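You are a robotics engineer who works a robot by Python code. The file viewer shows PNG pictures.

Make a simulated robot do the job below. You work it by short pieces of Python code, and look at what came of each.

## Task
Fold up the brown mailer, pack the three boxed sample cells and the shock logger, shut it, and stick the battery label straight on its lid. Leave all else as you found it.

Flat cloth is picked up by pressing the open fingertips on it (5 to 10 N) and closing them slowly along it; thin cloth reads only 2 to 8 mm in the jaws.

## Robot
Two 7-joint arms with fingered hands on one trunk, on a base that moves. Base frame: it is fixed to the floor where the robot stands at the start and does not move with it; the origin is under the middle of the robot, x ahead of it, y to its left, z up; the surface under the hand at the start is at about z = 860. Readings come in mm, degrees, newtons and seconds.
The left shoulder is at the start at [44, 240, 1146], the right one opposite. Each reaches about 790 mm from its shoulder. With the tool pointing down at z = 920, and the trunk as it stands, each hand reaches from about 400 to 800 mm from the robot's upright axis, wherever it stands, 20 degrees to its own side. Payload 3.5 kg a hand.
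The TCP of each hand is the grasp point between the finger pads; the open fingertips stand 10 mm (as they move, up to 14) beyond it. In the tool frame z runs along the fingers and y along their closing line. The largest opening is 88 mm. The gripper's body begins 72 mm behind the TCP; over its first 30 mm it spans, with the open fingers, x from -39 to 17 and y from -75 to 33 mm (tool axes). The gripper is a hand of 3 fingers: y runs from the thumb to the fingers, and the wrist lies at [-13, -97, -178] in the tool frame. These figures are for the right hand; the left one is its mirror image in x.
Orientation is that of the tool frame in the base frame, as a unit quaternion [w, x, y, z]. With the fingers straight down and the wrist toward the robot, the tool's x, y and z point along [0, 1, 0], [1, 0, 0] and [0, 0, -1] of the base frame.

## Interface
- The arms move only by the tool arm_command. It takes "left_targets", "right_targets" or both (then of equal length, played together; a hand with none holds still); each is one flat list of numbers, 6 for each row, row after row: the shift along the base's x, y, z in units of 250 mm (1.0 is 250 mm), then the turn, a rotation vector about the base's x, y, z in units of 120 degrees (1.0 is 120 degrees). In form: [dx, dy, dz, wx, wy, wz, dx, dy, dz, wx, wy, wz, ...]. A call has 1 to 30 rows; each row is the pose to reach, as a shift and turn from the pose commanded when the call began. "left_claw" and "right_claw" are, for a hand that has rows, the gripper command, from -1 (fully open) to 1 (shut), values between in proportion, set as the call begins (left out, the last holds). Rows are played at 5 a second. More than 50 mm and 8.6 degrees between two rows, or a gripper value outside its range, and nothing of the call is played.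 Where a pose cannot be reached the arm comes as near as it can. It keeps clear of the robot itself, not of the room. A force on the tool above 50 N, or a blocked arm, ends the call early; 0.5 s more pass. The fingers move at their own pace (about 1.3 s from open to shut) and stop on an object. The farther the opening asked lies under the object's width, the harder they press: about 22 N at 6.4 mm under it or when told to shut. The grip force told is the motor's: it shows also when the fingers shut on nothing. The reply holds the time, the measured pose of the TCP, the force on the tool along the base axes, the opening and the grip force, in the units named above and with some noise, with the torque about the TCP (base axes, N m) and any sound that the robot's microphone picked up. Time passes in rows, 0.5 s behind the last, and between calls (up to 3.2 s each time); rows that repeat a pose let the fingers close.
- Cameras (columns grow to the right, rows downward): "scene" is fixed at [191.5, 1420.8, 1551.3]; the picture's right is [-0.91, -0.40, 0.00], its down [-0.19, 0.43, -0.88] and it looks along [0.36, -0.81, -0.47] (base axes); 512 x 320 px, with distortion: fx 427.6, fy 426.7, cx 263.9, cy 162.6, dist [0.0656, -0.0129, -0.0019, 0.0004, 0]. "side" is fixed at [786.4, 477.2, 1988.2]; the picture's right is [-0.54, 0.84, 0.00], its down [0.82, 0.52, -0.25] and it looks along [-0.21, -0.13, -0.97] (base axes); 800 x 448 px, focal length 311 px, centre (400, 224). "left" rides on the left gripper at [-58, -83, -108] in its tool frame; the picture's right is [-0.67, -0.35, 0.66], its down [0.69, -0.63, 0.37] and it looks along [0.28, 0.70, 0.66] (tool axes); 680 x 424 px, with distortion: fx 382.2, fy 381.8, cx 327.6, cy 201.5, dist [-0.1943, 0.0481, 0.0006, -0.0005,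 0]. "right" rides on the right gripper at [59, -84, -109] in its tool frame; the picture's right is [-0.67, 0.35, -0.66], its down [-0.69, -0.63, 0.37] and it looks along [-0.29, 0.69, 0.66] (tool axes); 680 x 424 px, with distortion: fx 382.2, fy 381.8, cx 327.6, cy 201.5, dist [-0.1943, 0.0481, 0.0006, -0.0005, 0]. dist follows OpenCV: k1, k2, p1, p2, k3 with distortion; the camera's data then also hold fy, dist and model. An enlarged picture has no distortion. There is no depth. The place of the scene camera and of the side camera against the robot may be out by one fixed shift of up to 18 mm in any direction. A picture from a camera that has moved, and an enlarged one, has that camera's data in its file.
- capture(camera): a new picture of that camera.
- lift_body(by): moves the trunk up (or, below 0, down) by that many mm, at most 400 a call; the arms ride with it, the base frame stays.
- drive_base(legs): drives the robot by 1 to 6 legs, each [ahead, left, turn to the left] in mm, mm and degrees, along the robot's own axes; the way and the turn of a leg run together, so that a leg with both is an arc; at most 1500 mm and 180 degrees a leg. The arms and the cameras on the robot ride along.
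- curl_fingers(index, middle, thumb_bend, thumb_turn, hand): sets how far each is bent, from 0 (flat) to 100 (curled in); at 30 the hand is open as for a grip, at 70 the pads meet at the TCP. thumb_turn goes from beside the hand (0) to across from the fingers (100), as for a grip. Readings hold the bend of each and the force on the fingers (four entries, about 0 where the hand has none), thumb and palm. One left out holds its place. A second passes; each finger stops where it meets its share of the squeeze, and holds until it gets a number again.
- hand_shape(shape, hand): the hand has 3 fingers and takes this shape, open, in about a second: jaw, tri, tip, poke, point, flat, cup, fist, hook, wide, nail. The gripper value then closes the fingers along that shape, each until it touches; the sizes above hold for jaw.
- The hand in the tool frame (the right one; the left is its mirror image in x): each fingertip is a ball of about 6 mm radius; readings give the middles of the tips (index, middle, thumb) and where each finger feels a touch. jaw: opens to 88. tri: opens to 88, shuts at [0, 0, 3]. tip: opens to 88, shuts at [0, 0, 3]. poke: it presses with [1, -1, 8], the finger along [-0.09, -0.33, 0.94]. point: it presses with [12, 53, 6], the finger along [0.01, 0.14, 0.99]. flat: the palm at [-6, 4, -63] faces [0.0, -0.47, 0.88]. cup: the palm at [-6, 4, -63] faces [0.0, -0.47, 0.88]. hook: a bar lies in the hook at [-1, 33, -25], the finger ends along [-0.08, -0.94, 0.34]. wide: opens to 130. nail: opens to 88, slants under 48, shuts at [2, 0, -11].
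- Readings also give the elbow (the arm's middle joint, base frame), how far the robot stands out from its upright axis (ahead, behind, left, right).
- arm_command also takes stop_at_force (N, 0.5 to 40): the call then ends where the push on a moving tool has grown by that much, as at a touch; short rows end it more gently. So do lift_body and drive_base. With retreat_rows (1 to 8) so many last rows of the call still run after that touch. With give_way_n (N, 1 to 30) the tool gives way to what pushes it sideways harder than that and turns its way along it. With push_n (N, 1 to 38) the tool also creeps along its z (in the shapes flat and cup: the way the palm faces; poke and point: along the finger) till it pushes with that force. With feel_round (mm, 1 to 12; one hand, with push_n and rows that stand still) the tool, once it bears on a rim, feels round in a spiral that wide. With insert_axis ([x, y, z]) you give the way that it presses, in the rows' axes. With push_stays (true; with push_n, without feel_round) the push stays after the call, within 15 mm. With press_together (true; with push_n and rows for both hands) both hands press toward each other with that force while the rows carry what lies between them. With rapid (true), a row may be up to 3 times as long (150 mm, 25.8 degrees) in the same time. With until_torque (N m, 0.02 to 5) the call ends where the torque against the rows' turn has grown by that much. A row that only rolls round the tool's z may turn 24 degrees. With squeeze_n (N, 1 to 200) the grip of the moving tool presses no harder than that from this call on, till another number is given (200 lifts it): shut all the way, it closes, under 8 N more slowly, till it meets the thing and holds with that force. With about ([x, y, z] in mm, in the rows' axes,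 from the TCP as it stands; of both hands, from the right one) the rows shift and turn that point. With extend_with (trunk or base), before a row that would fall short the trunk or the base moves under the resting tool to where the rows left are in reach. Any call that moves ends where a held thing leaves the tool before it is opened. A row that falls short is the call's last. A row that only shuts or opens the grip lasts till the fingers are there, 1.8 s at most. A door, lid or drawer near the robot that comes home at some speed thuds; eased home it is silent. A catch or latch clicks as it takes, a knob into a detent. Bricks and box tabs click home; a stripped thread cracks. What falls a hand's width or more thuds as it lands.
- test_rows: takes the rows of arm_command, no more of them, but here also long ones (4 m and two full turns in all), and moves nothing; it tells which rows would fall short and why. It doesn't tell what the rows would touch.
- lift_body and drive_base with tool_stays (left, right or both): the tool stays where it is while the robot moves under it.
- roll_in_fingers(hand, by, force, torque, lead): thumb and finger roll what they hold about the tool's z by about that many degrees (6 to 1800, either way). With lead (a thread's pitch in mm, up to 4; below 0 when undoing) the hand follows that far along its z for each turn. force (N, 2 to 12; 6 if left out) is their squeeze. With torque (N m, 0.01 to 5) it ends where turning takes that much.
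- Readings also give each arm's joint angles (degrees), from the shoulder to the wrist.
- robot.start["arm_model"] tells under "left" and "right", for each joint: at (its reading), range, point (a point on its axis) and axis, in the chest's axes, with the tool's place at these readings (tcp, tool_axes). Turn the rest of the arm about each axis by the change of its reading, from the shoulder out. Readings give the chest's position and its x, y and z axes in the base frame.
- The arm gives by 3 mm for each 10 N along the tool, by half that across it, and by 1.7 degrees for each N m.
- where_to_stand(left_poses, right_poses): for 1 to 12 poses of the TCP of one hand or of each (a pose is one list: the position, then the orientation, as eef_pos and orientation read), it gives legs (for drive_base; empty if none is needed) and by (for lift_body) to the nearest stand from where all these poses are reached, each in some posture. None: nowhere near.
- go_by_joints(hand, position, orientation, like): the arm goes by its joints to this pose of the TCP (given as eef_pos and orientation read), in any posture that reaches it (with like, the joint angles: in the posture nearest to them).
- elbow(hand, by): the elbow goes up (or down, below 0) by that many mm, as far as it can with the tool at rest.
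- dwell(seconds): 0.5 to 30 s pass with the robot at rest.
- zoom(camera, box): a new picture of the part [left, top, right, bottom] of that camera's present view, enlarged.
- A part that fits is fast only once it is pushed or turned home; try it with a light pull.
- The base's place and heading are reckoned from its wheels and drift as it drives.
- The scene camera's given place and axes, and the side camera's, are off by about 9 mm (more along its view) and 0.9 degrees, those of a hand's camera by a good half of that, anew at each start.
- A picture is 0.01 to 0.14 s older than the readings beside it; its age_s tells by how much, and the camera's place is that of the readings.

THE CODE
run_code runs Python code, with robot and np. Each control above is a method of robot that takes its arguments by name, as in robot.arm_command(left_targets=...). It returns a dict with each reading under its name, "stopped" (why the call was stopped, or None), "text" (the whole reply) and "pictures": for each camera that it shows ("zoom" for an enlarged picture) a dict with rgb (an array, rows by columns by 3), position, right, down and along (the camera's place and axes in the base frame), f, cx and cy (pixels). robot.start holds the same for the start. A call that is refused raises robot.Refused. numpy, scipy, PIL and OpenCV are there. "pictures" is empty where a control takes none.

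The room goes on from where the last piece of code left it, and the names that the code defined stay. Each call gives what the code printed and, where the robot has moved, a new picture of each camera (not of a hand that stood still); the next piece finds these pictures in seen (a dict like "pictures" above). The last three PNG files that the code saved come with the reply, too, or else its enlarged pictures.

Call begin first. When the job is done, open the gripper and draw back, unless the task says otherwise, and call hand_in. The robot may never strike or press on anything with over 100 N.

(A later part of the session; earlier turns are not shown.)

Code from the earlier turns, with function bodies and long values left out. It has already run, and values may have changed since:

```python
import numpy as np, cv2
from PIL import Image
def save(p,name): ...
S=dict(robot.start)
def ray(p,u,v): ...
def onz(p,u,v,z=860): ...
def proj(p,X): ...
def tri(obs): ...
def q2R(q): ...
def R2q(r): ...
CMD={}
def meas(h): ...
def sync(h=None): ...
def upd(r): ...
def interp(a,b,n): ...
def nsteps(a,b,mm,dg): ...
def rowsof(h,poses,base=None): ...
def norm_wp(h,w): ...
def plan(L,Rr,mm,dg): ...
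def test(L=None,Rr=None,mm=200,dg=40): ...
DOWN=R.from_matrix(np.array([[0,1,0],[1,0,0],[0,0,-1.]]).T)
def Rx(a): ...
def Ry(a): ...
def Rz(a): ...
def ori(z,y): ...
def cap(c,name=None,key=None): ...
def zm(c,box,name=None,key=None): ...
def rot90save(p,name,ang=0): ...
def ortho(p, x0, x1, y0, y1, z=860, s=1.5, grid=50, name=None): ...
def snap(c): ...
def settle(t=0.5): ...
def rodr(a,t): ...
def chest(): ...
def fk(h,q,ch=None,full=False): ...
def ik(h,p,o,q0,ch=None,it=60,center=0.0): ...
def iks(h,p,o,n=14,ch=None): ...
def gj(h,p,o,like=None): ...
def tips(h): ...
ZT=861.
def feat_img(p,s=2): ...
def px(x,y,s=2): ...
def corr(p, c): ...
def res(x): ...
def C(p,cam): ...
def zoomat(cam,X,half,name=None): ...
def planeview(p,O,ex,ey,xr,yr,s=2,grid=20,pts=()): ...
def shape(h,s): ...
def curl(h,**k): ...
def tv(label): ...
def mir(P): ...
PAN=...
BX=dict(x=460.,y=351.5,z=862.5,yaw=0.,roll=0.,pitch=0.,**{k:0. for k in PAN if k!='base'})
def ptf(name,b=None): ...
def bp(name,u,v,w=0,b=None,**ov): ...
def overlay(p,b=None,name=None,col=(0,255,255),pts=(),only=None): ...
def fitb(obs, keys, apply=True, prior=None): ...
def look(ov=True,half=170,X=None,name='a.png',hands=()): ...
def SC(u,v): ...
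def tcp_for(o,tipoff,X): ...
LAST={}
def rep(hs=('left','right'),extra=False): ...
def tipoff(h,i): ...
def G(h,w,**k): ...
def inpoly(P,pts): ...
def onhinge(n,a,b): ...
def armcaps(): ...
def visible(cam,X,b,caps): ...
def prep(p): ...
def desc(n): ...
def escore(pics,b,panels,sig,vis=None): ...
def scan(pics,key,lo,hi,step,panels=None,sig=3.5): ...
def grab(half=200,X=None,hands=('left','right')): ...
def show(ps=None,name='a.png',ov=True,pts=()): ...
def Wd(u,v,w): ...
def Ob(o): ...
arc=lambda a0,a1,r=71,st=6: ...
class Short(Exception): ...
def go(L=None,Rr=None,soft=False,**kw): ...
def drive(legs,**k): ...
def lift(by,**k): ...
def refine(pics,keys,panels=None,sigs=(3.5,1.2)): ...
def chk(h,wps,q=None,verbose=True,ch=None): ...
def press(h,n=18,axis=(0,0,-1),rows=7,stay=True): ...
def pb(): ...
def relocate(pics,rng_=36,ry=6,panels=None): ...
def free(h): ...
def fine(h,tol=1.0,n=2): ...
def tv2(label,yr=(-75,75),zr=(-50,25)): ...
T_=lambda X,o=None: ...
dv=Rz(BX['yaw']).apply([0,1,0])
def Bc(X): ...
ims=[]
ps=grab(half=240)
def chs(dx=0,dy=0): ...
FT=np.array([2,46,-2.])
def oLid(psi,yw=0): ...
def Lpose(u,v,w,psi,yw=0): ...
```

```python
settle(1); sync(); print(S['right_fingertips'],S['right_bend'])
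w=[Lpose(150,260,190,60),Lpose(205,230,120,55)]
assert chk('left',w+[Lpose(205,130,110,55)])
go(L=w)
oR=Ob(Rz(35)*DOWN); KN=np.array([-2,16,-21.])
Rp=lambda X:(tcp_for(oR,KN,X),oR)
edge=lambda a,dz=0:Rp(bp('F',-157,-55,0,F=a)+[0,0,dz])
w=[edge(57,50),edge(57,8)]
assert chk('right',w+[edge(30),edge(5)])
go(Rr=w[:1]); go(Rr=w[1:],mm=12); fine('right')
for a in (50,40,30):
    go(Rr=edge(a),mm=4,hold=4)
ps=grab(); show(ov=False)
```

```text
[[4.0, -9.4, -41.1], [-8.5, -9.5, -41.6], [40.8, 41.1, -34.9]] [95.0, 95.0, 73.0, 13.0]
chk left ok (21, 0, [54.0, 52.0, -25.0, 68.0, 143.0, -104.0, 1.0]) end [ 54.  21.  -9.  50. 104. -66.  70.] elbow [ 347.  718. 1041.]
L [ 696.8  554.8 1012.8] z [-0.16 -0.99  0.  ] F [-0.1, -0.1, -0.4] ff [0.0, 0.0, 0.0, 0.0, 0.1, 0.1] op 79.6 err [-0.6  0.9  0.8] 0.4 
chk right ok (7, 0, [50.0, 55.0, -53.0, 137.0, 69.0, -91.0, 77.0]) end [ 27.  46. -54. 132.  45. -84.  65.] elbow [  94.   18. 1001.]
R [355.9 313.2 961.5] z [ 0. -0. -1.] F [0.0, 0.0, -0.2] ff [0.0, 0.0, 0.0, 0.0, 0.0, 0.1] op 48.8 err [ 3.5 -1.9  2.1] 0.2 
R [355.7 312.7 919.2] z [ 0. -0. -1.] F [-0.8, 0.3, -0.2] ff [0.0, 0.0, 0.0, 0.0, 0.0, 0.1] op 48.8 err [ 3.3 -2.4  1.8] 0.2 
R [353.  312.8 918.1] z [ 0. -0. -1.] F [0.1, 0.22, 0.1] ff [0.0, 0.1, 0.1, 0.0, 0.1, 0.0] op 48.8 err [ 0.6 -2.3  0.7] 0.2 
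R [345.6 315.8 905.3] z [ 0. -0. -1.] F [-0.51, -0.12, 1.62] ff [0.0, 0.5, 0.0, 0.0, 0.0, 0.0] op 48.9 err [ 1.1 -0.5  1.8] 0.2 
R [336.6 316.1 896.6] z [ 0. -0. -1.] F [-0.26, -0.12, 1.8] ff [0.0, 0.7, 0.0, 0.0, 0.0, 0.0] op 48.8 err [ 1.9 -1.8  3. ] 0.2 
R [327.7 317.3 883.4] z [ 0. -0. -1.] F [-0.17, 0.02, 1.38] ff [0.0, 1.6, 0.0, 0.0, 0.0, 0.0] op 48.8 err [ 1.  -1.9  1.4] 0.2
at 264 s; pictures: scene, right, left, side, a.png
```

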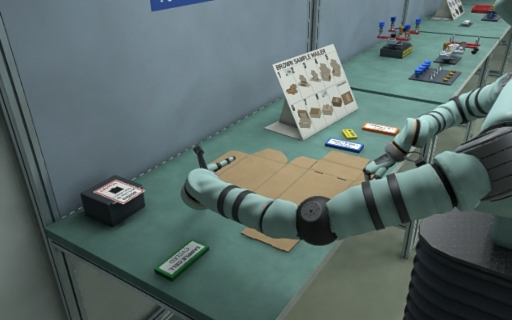

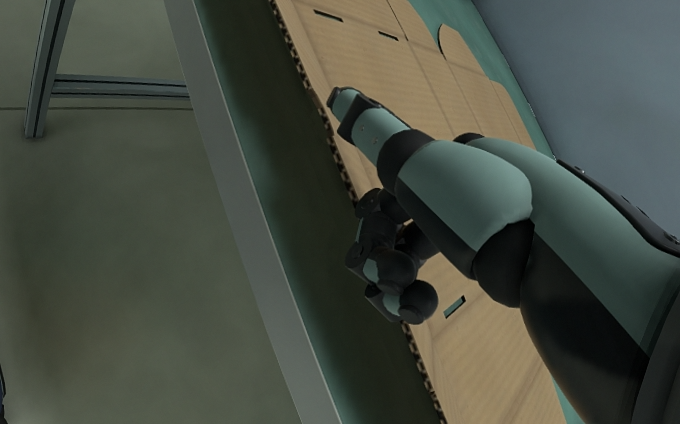

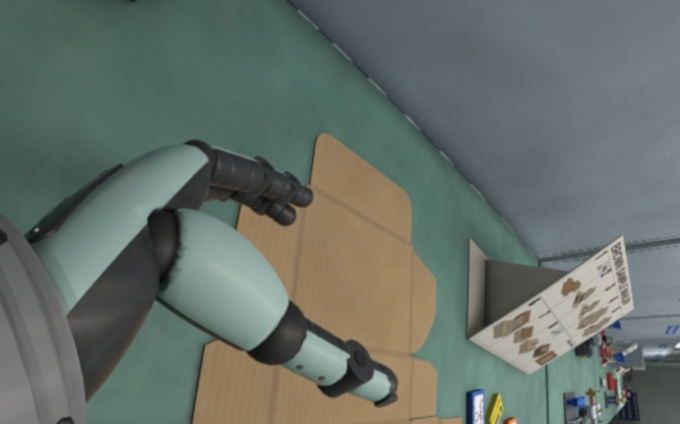

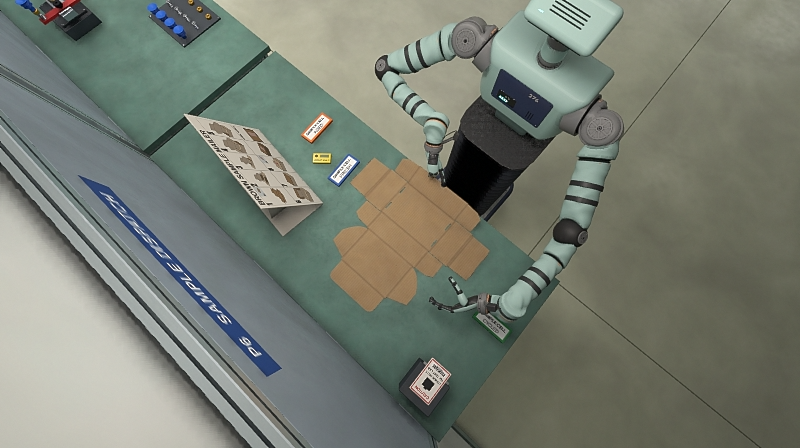

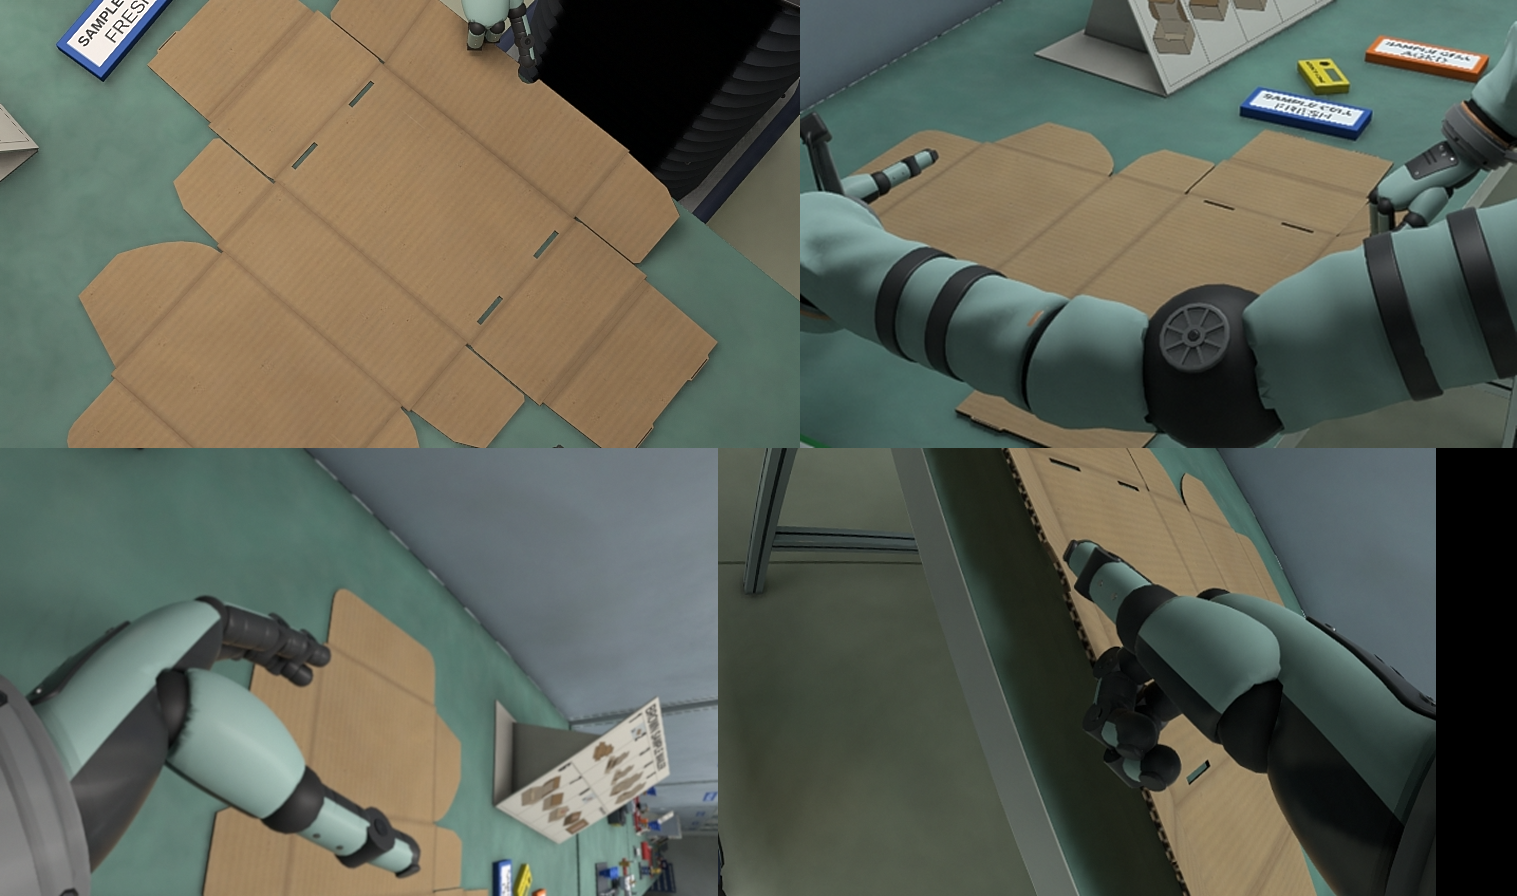

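```python
for a in (20,10,3):
    go(Rr=edge(a),mm=4,hold=4)
ps=grab(); show(ov=False)
```

```text
R [321.6 317.1 870.2] z [ 0. -0. -1.] F [0.01, 0.03, 1.04] ff [0.0, 1.3, 0.0, 0.0, 0.0, 0.0] op 48.9 err [ 0.8 -3.   1. ] 0.2 
R [317.8 319.3 856.5] z [ 0. -0. -1.] F [-0.16, -0.16, 0.99] ff [0.1, 0.9, 0.0, 0.0, 0.0, 0.0] op 48.9 err [ 0.6 -1.4  0.9] 0.2 
R [316.1 318.9 847.8] z [ 0. -0. -1.] F [0.09, -0.09, 0.97] ff [0.0, 1.3, 0.0, 0.0, 0.0, 0.0] op 48.9 err [ 0.  -2.   2.1] 0.2
at 273 s; pictures: scene, right, side, a.png
```

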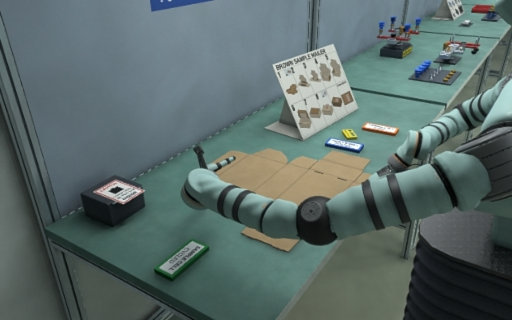

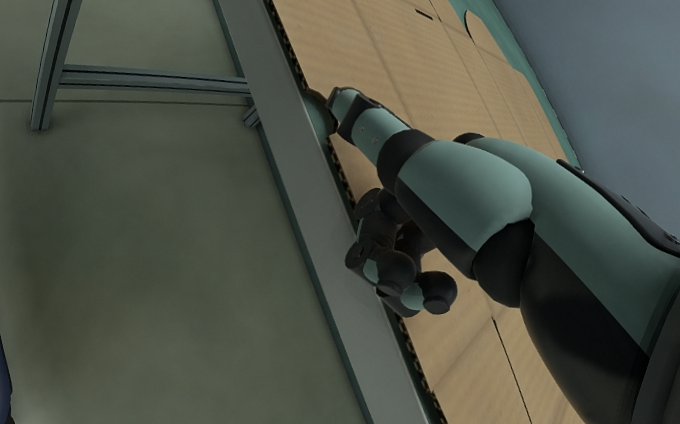

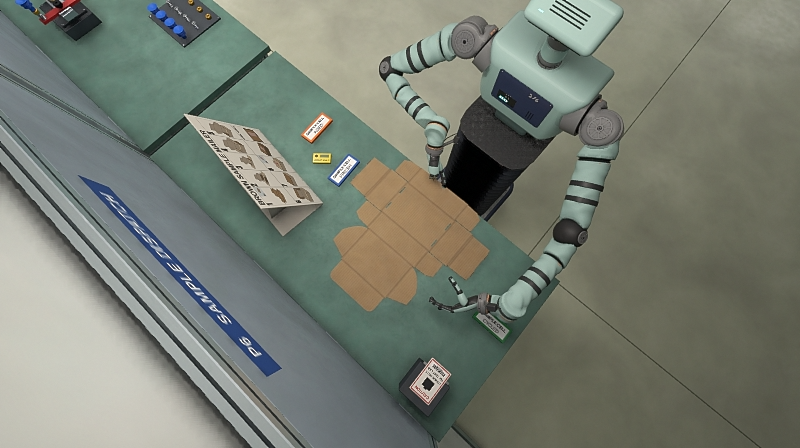

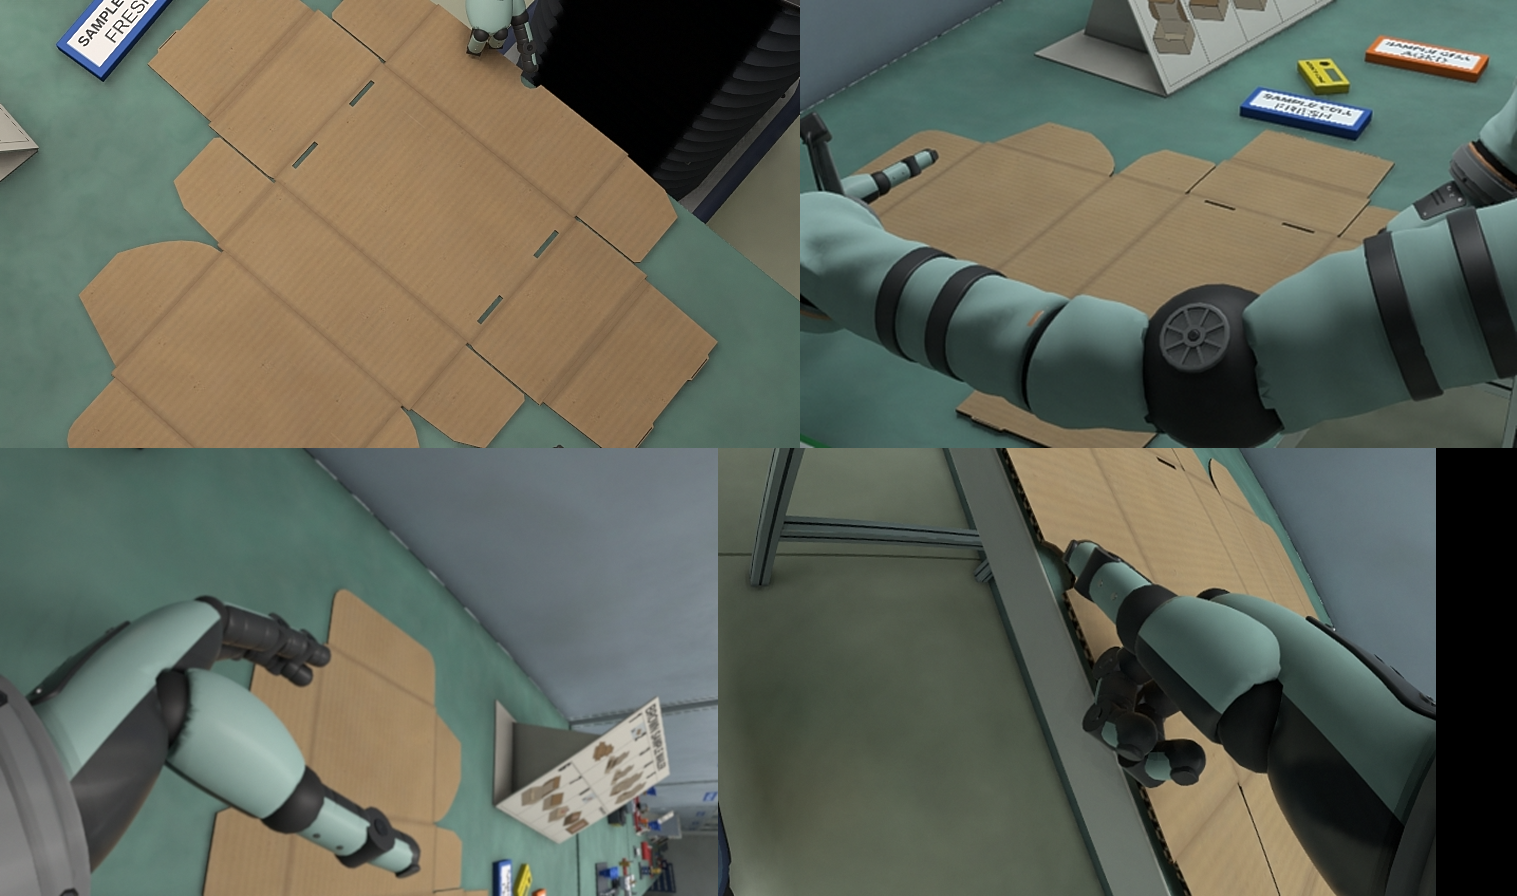

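```python
go(Rr=[edge(15),edge(30,10),edge(30,70)],mm=8)
shape('right','jaw'); sync()
BX['F']=12; ps=grab(half=240); scan(ps,'F',0,40,1.5); refine(ps,['x','y','yaw','F']); pb(); show()
sd=C(cap('side'),'side')
for uv in ((559,281),(483,221),(366,125)): print(Bc(onz(sd,*uv,z=ZT)))
def oPin(a,yw): return Ob(Ry(a)*Rz(yw)*Ry(-90)*DOWN)   # tool z in the wall's plane, a = slope down toward +u
for yw in (20,35,50):
    o=oPin(28,yw)
    print(yw,o.as_matrix()[:,1:].T.round(2).tolist())
    for X in (Wd(-147,-25,14),Wd(-100,-25,230)):
        print('   ',[(q.round().tolist(),round(mg),Bc(e).round().tolist()) for q,mg,e in iks('right',X,o,8)][:2])
```

```text
R [328.  316.4 953.6] z [ 0. -0. -1.] F [0.6, -0.5, 1.0] ff [0.0, 0.0, 0.1, 0.0, 0.0, 0.0] op 48.9 err [ 1.3 -2.8  1.6] 0.2 
{'x': 493.9, 'y': 355.4, 'z': 862.5, 'yaw': -9.1, 'F': 17.1}
[-148.1  537.    -3. ]
[-146.2  196.5   -3. ]
[-155.2 -409.6   -3. ]
20 [[0.46, -0.07, 0.88], [0.87, 0.21, -0.44]]
    [([-20.0, 11.0, -34.0, 112.0, 32.0, 23.0, -39.0], 32, [-581.0, -238.0, 56.0]), ([13.0, 37.0, -72.0, 113.0, -69.0, -73.0, 138.0], 31, [-416.0, -362.0, 84.0])]
    [([-10.0, -12.0, -27.0, 142.0, 8.0, -38.0, 4.0], 2, [-516.0, -128.0, 48.0])]
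35 [[0.46, -0.07, 0.88], [0.81, 0.45, -0.38]]
    [([-19.0, 12.0, -27.0, 109.0, -19.0, 23.0, 24.0], 35, [-573.0, -248.0, 55.0]), ([-15.0, 18.0, -33.0, 109.0, 8.0, 23.0, 1.0], 35, [-556.0, -280.0, 56.0])]
    [([-4.0, -2.0, -18.0, 141.0, 34.0, -38.0, 4.0], 3, [-491.0, -187.0, 36.0]), ([13.0, 36.0, -36.0, 142.0, -21.0, -43.0, 85.0], 2, [-399.0, -362.0, 88.0])]
50 [[0.46, -0.07, 0.88], [0.68, 0.67, -0.3]]
    [([-9.0, 24.0, -33.0, 104.0, -10.0, 33.0, 28.0], 40, [-520.0, -313.0, 59.0]), ([-2.0, 33.0, -43.0, 104.0, -145.0, -36.0, -156.0], 16, [-487.0, -350.0, 73.0])]
    [([-1.0, -0.0, -9.0, 135.0, -131.0, 42.0, 146.0], 9, [-475.0, -199.0, 34.0]), ([4.0, 22.0, -19.0, 136.0, 41.0, -21.0, 18.0], 8, [-447.0, -308.0, 54.0])]
at 282 s; pictures: scene, right, side, a.png
```

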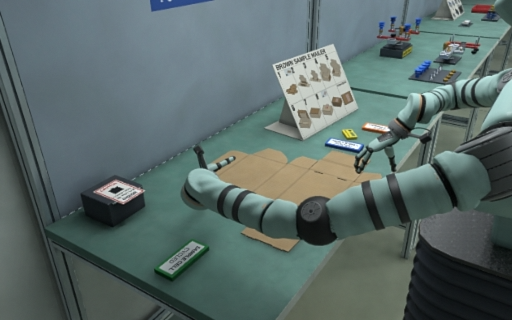

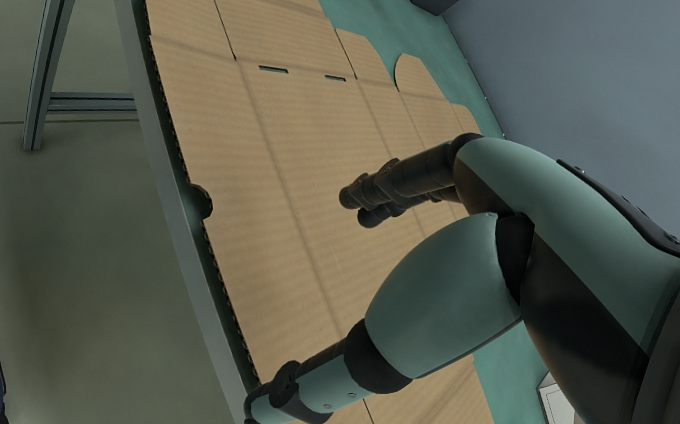

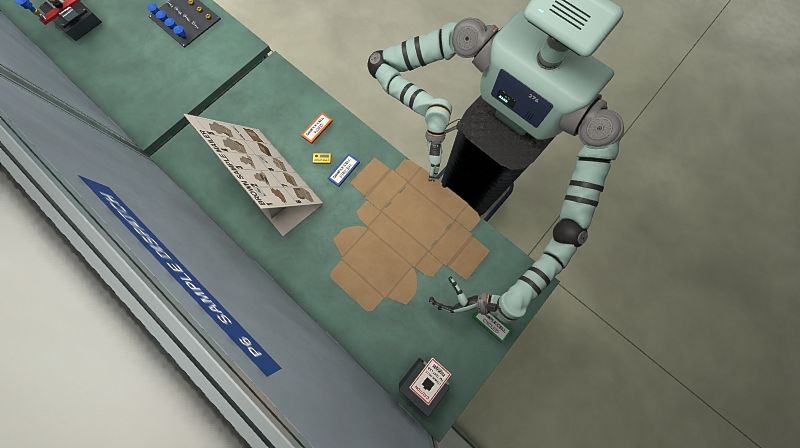

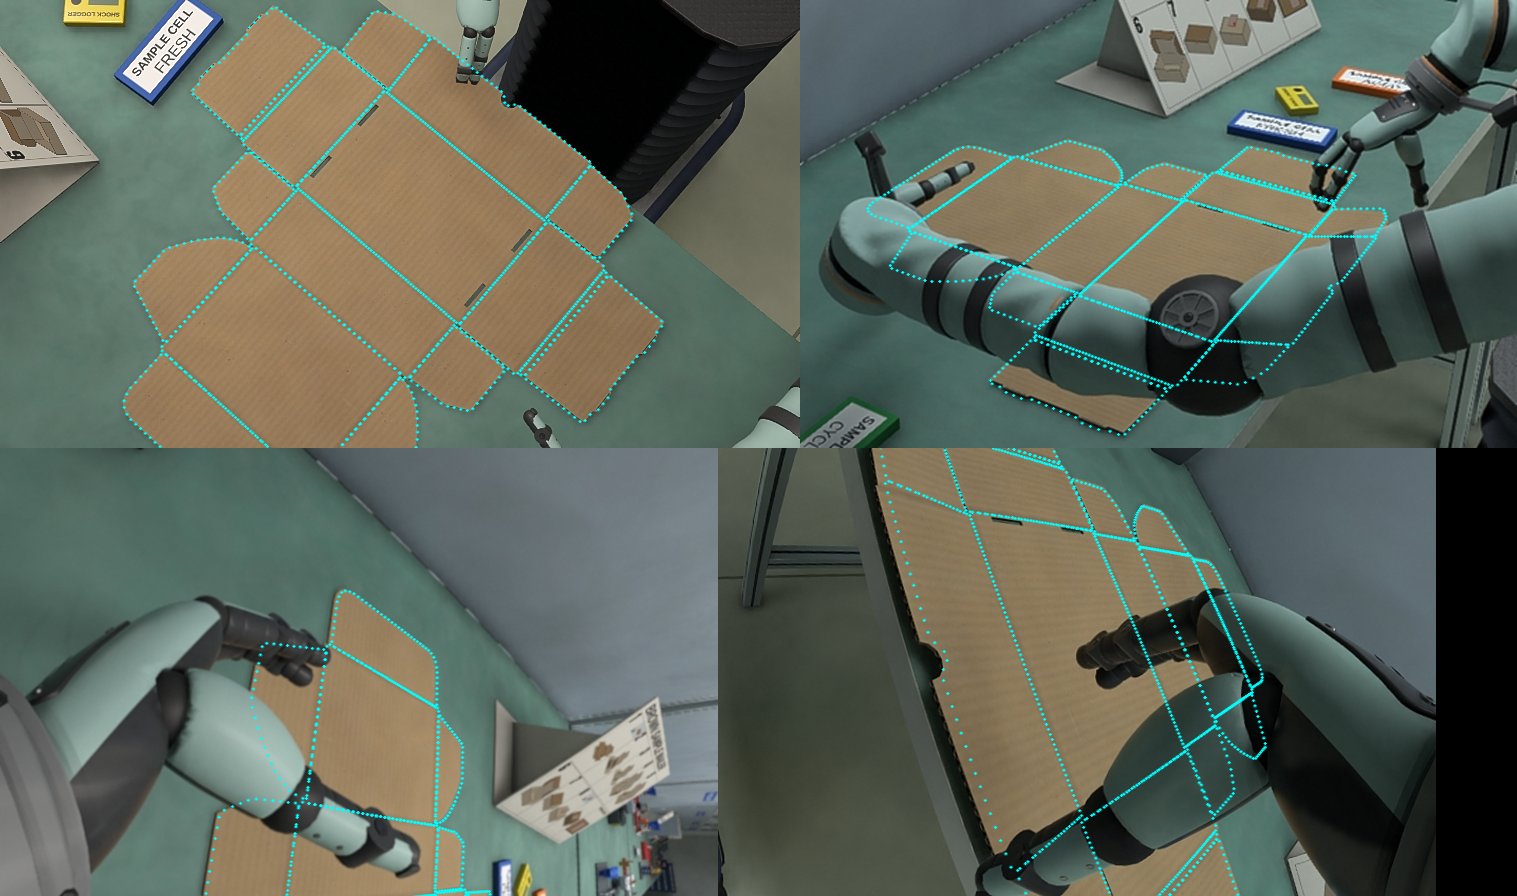

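```python
BX['F']=14
oR=oPin(25,45); Xp=bp('F',-143,-30,0); zt=oR.as_matrix()[:,2]
w=[(Wd(-170,-80,90),Ob(Rz(45)*Ry(-35)*DOWN)),(Xp-zt*45+[0,0,0],oR)]
chk('right',w+[(Xp,oR),(Wd(-108,-30,200),oR)])
test(Rr=w+[(Xp,oR),(Wd(-108,-30,200),oR)],mm=50,dg=12)
```

```text
chk right FAIL at wp 0 [321. 310. 954.] e 3 [  -3.  -21.   -0.  144.   61. -122.    0.]
right hand would fall short: row 2, 3, 4, 5, 6, 7, 8 (row 2: the arm would meet the robot's body; short by 3.0 mm and 5.0 degrees; another posture of the arm reaches the last pose; with extend_with the robot looks for a place from which the rows are in reach)
right fingertips at the last pose, as now bent (base frame): [[401.0, 346.0, 1108.0], [410.0, 335.0, 1105.0], [362.0, 348.0, 1017.0]]
at 284 s; pictures: scene, side
```

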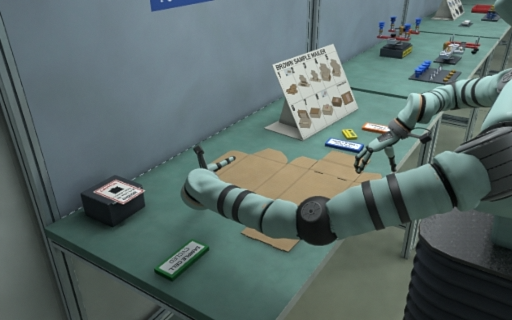

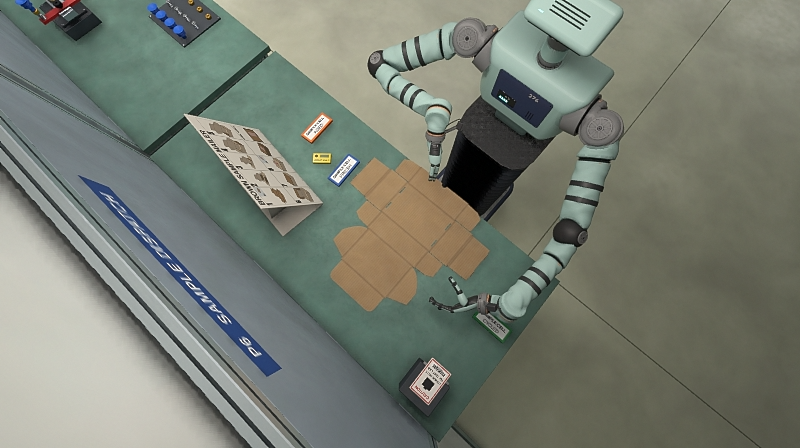

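```python
def test(L=None,Rr=None,mm=60,dg=15):
    P=plan(L,Rr,mm,dg)
    r=robot.test_rows(**{h+'_targets':rowsof(h,P[h][:30]) for h in P})
    t='\n'.join(l for l in r['text'].split('\n') if 'fingertips at' not in l); print(len(next(iter(P.values()))),'rows:',t[:260]); return 'fall short' not in t
for yw in (45,60):
  oR=oPin(25,yw); zt=oR.as_matrix()[:,2]
  for mid in ((-60,-120,100),(-100,-160,80)):
    w=[(Wd(*mid),Ob(Rz(45)*Ry(-10)*DOWN)),(Wd(*mid),oR),(Xp-zt*45+[0,0,25],oR),(Xp-zt*45,oR),(Xp,oR),(Wd(-108,-30,200),oR)]
    chk('right',w); test(Rr=w)
```

```text
chk right ok (7, 0, [41.0, 58.0, -45.0, 137.0, 67.0, -83.0, 63.0]) end [ -3.  18. -20. 134.  51. -15.  -6.] elbow [-33. 149. 911.]
16 rows: every row is in reach
chk right ok (5, 0, [34.0, 58.0, -41.0, 139.0, 66.0, -83.0, 60.0]) end [ -5.  12. -17. 134.  65. -21. -20.] elbow [-39. 181. 904.]
16 rows: every row is in reach
chk right ok (7, 0, [41.0, 58.0, -45.0, 137.0, 67.0, -83.0, 63.0]) end [  0.  20. -15. 126. 113. -24. -48.] elbow [-16. 136. 913.]
16 rows: every row is in reach
chk right ok (5, 0, [34.0, 58.0, -41.0, 139.0, 66.0, -83.0, 60.0]) end [  0.  20. -15. 126. 113. -25. -48.] elbow [-16. 136. 913.]
15 rows: every row is in reach
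at 287 s; pictures: scene, side
```

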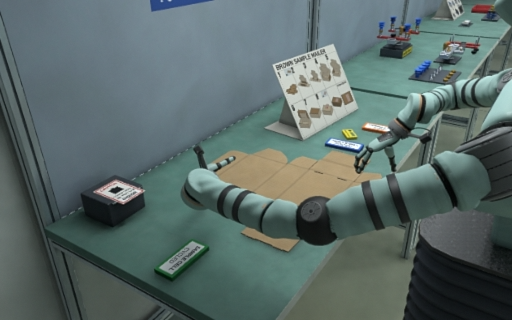

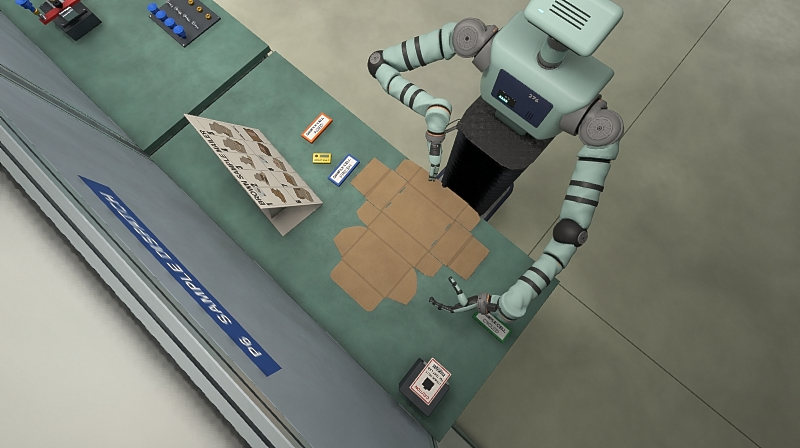

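```python
oR=oPin(25,45); zt=oR.as_matrix()[:,2]; mid=(-60,-120,100)
go(Rr=[(Wd(*mid),Ob(Rz(45)*Ry(-10)*DOWN)),(Wd(*mid),oR)],rc=0.45)
sync('right'); thR=tipoff('right',2); print(S['right_fingertips'])
du=Rz(BX['yaw']).apply([1,0,0]); dv=Rz(BX['yaw']).apply([0,1,0]); dz=np.array([0,0,1.])
Pp=tcp_for(oR,thR,Wd(-139,-32,5.5))
go(Rr=[(Pp-du*45-dv*25+dz*60,oR),(Pp-du*32-dv*15+dz*2,oR)],mm=20); fine('right'); print(Bc(tips('right')))
ps=grab(half=120,X=Pp); show()
```

```text
R [414.7 248.  961. ] z [ 0.74  0.6  -0.3 ] F [-0.4, -0.2, -0.9] ff [0.0, 0.1, 0.0, 0.1, 0.0, 0.1] op 22.6 err [-0.9  1.5 -3. ] 0.3 
[[6.0, 18.1, 3.6], [-8.6, 18.0, 3.4], [-0.1, -19.2, 3.1]]
R [324.5 333.  893.6] z [ 0.74  0.6  -0.3 ] F [0.1, -0.1, -0.9] ff [0.0, 0.0, 0.1, 0.0, 0.0, 0.0] op 22.6 err [ 1.3 -0.1  3.7] 0.2 
R [322.3 334.6 890.7] z [ 0.74  0.6  -0.3 ] F [-0.49, -0.01, -0.1] ff [0.0, 0.0, 0.1, 0.0, 0.0, 0.0] op 22.6 err [-0.9  1.5  0.8] 0.3 
[[-159.9  -41.    43.8]
 [-150.7  -51.4   39.3]
 [-172.2  -45.6    8.4]]
at 298 s; pictures: scene, right, side, a.png
```

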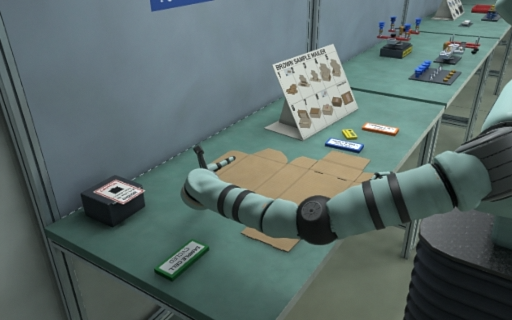

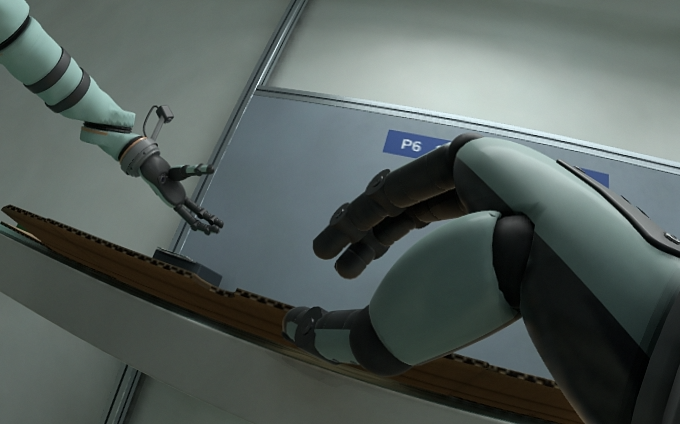

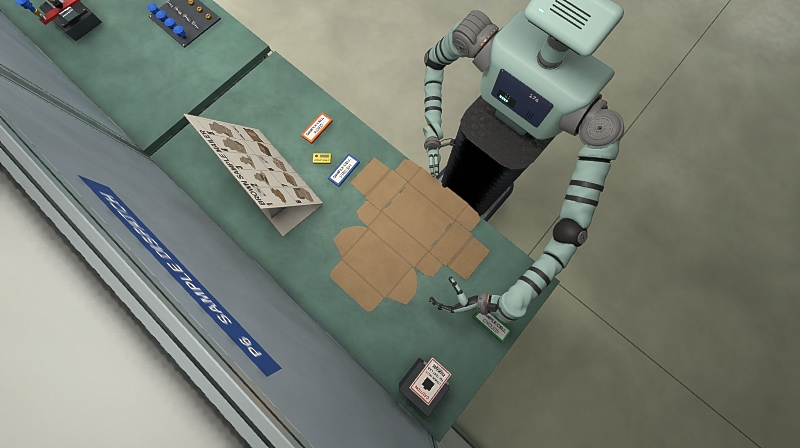

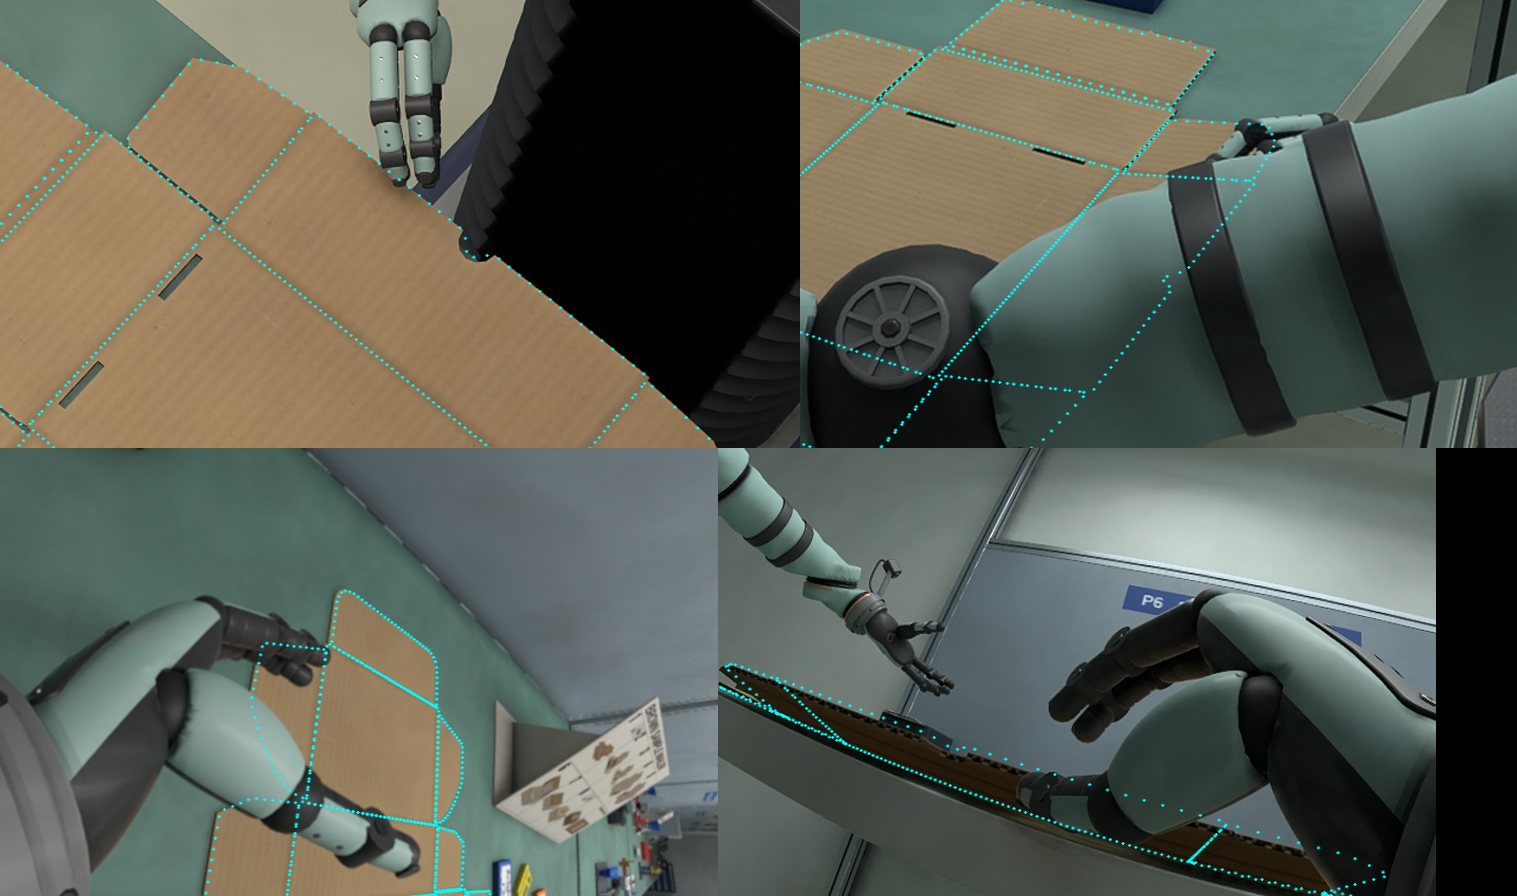

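```python
BX['F']=11.5
Tt=lambda u,v,w:(tcp_for(oR,thR,Wd(u,v,w)),oR)
go(Rr=Tt(-164,-40,4.3),mm=6); fine('right',tol=0.7); print(Bc(tips('right')))
go(Rr=[Tt(-151,-34,4.3),Tt(-141,-30,6)],mm=3,hold=2); print(Bc(tips('right')))
go(Rr=(None,None),rc=1,hold=7,squeeze_n=12); rep(['right'],True); print(Bc(tips('right')))
ps=grab(half=120,X=Pp); show()
```

```text
R [332.  339.  886.1] z [ 0.74  0.6  -0.3 ] F [1.1, 0.0, -0.5] ff [0.0, 0.1, 0.0, 0.0, 0.0, 0.0] op 22.6 err [ 0.8  0.1 -0.6] 0.3 
R [331.7 336.  887.4] z [ 0.74  0.6  -0.29] F [-0.13, 0.17, -0.19] ff [0.1, 0.0, 0.0, 0.0, 0.1, 0.0] op 22.6 err [ 0.5 -2.9  0.7] 0.4 
[[-150.9  -38.2   40.6]
 [-141.7  -48.6   36.1]
 [-163.1  -42.6    5.1]]
R [356.4 341.8 888.2] z [ 0.74  0.6  -0.29] F [0.11, -0.07, 0.03] ff [0.1, 0.0, 0.0, 0.0, 0.2, 0.0] op 23.0 err [ 0.9 -3.3 -0.2] 0.4 
[[-127.4  -28.6   41.4]
 [-118.2  -39.    36.9]
 [-139.7  -33.     5.9]]
R [356.3 341.8 888.2] z [ 0.74  0.6  -0.29] F [-0.01, -0.03, -0.08] ff [6.5, 3.3, 0.0, 0.0, 10.0, 0.0] op 0.6 err [ 0.8 -3.3 -0.2] 0.4 
R [356.3 341.8 888.2] z [ 0.74  0.6  -0.29] F [-0.01, -0.03, -0.08] ff [6.5, 3.3, 0.0, 0.0, 10.0, 0.0] op 0.6 err [ 0.8 -3.3 -0.2] 0.4 
   g 12.1 bend [72.0, 71.0, 66.0, 100.0] tips [[355.4, 345.9, 888.9], [365.0, 335.1, 886.3], [353.4, 344.0, 878.5]] J [-4.3, 30.7, -39.3, 105.9, 16.8, 34.2, 1.4] touch [[4.1, -2.7, 3.3], [-10.2, -2.5, 2.5], [0.1, -6.5, 1.6]]
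[[-135.2  -31.3   24.9]
 [-124.   -40.5   22.3]
 [-136.9  -33.6   14.5]]
at 308 s; pictures: scene, right, side, a.png
```

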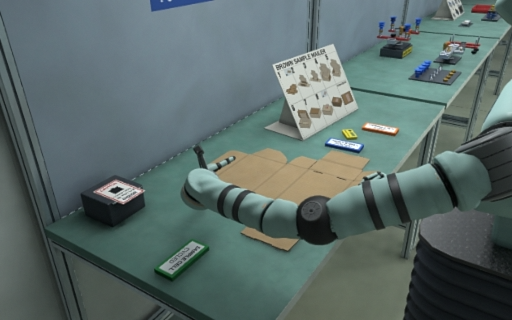

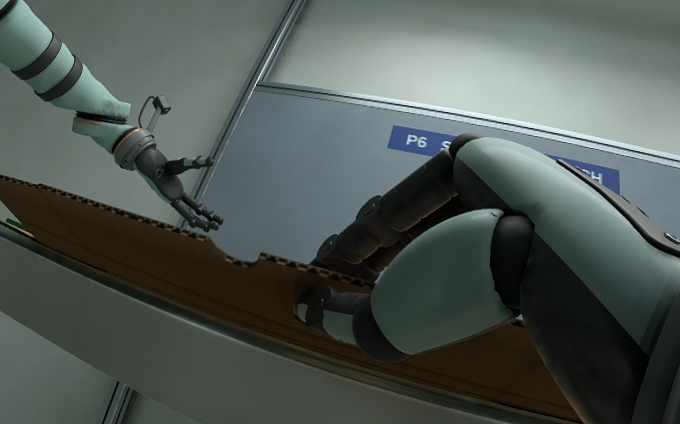

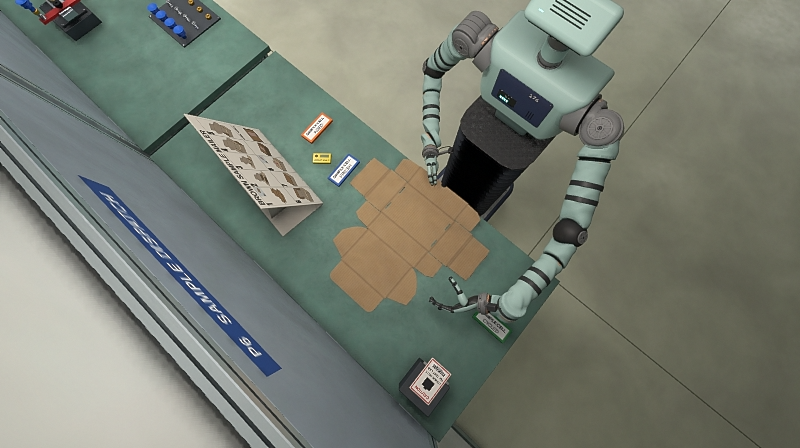

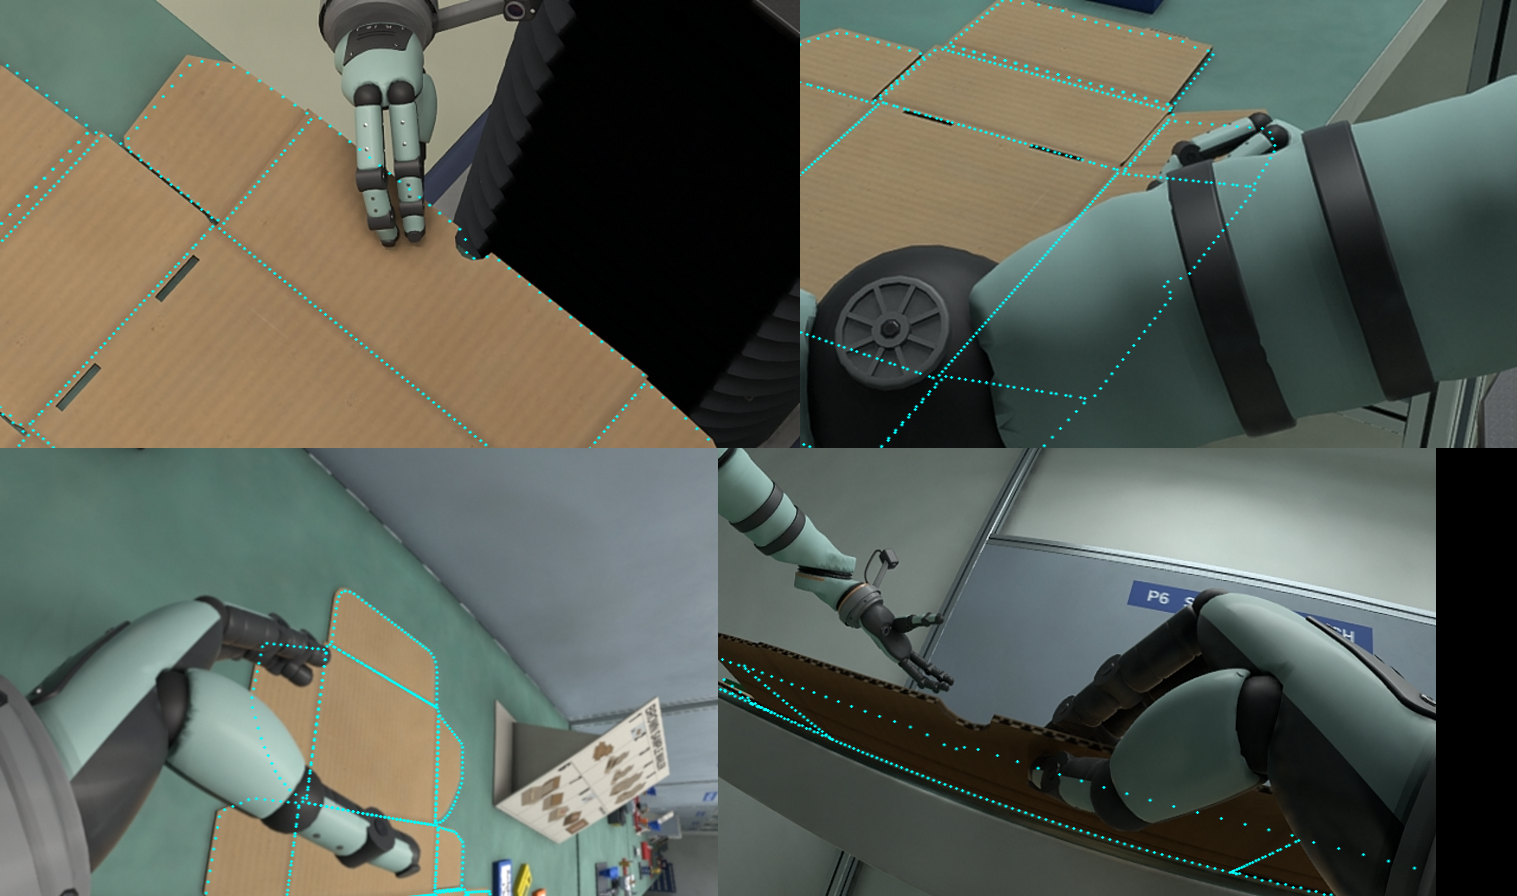

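```python
def finger_pts(mcp,tip,L):
    d=np.array(tip[1:])-mcp[1:]; best=None
    for b in np.radians(np.arange(0,115,3)):
        a=np.array([0,b,b*1.75]); v=np.array([np.sum(np.array(L)*-np.sin(a)),np.sum(np.array(L)*np.cos(a))]); e=abs(np.linalg.norm(v)-np.linalg.norm(d))
        if best is None or e<best[0]: best=(e,a,v)
    _,a,v=best; a0=np.arctan2(d[0],d[1])-np.arctan2(v[0],v[1]); P=[np.array(mcp,float)]
    for l,ai in zip(L[:2],a[:2]): P.append(P[-1]+[0,l*np.sin(a0-ai),l*np.cos(a0-ai)])
    for k in (1,2): P[k][0]=mcp[0]+(tip[0]-mcp[0])*k/3
    return P+[np.array(tip,float)]
def hand_spheres(h,tp=None):
    s=1 if h=='right' else -1; tp=np.array(tp if tp is not None else S[h+'_fingertips'],float)*[s,1,1]; out=[]
    def cap_(n,a,b,r):
        a=np.array(a,float);b=np.array(b,float)
        for q in np.linspace(a,b,max(2,int(np.linalg.norm(b-a)/r*1.3)+1)): out.append((n,q*[s,1,1],r))
    for t in np.arange(10)*np.pi/5:
        q=np.array([-13,-56,-121.])+25*(np.cos(t)*np.array([1,0,0])+np.sin(t)*np.array([0,.8,-.6])); out.append(('flange',q*[s,1,1],14))
    cap_('wrist',(-13,-80,-155),(-13,-97,-178),42)
    for x in (-12,5): cap_('palm',(x,-42,-100),(x*.7,24,-70),13)
    cap_('camera',(62,-87,-114),(66,-92,-122),17); cap_('camera',(62,-92,-122),(20,-85,-145),8)
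    for n,m,L,t in (('index',(6,24,-66),(38,22,15),tp[0]),('middle',(-9,30,-68),(40,24,16),tp[1])):
        P=finger_pts(np.array(m,float),t,L)
        for i in range(3): cap_(n+str(i),P[i],P[i+1],7 if i<2 else 6.3)
    b=np.array([0,-20,-75.]); d=tp[2]-b; L=np.linalg.norm(d); off=np.sqrt(max(83**2-L*L,0))*0.42*np.array([0,-d[2],d[1]])/L
    P=[b,b+d*0.4+off*0.8,b+d*0.75+off,tp[2]]
    cap_('thumb0',P[0],P[1],11.5); cap_('thumb1',P[1],P[2],8); cap_('thumb2',P[2],P[3],6.3)
    return out
def polydist(P,x):
    P=np.array(P,float); d=np.full(len(x),1e9)
    for i in range(len(P)):
        a,b=P[i],P[i-1]; t=np.clip(((x-a)@(b-a))/max((b-a)@(b-a),1e-9),0,1); d=np.minimum(d,np.linalg.norm(x-a-t[:,None]*(b-a),axis=1))
    return np.where(inpoly(P,x),0,d)
def world_spheres(h,p,o,tp=None,arm=True):
    hs=hand_spheres(h,tp); N=[a[0] for a in hs]; X=list(p+o.apply(np.array([a[1] for a in hs]))); Rd=[a[2] for a in hs]
    if arm:
        q,e,mg,pts=ik(h,np.array(p,float),o,S[h+'_joint angles'],it=25,center=0.3)
        for t in np.linspace(0,1,9): N.append('forearm'); X.append(pts[3]*t+pts[5]*(1-t)); Rd.append(42+t*12)
    return np.array(N),np.array(X),np.array(Rd)
def clear(h,p,o,b=None,tp=None,lim=12,other=None,label='',ret=False,arm=True):
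    N,X,Rd=world_spheres(h,p,o,tp,arm); res={}
    def add(n,d):
        for nm in set(N[d<lim]): res[(nm,n)]=round(float(d[N==nm].min()))
    for n in PAN:
        Rm,t=ptf(n,dict(BX,**(b or {}))); x=(X-t)@Rm; add(n,np.hypot(polydist(PAN[n][3],x[:,:2]),x[:,2])-Rd-1.5)
    ed=(X-TE[0])@TE[1]; add('table',np.hypot(np.minimum(ed,0),np.maximum(X[:,2]-ZT,0))-Rd)
    if other is not None:
        oh='left' if h=='right' else 'right'; N2,X2,R2=world_spheres(oh,other[0],other[1],other[2] if len(other)>2 else None)
        D=np.linalg.norm(X[:,None]-X2[None],axis=2)-Rd[:,None]-R2[None]; add('other',D.min(1))
    items=sorted(res.items(),key=lambda x:x[1])
    if ret: return items
    print(label,h,' '.join('%s/%s:%d'%(a,c,d) for (a,c),d in items[:9]) or 'clear')
TE=(Wd(-149,0,0),Rz(-9.5).apply([1,0,0]))
BX0=dict(BX); P0=CMD['right'][0].copy()
w=[(P0+du*(515-np.sqrt(515**2-(H+20)**2))+dz*H,None) for H in (50,100,150,200)]
assert test(Rr=w)
go(Rr=w,mm=12,hold=3)
def setpitch(a):
    BX['pitch']=a; c=Rz(BX0['yaw']).apply([382-382*np.cos(np.radians(a)),0,382*np.sin(np.radians(a))]); BX['x'],BX['y'],BX['z']=BX0['x']+c[0],BX0['y']+c[1],BX0['z']+c[2]
setpitch(23)
ps=grab(half=260,X=Wd(100,0,100)); show()
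```

```text
4 rows: every row is in reach
R [ 403.3  337.  1088.6] z [ 0.74  0.6  -0.29] F [0.07, -0.1, -0.85] ff [8.8, 0.8, 0.0, 0.0, 10.0, 0.0] op 0.0 err [-1.  -0.3  0.2] 0.4
at 316 s; pictures: scene, right, side, a.png
```

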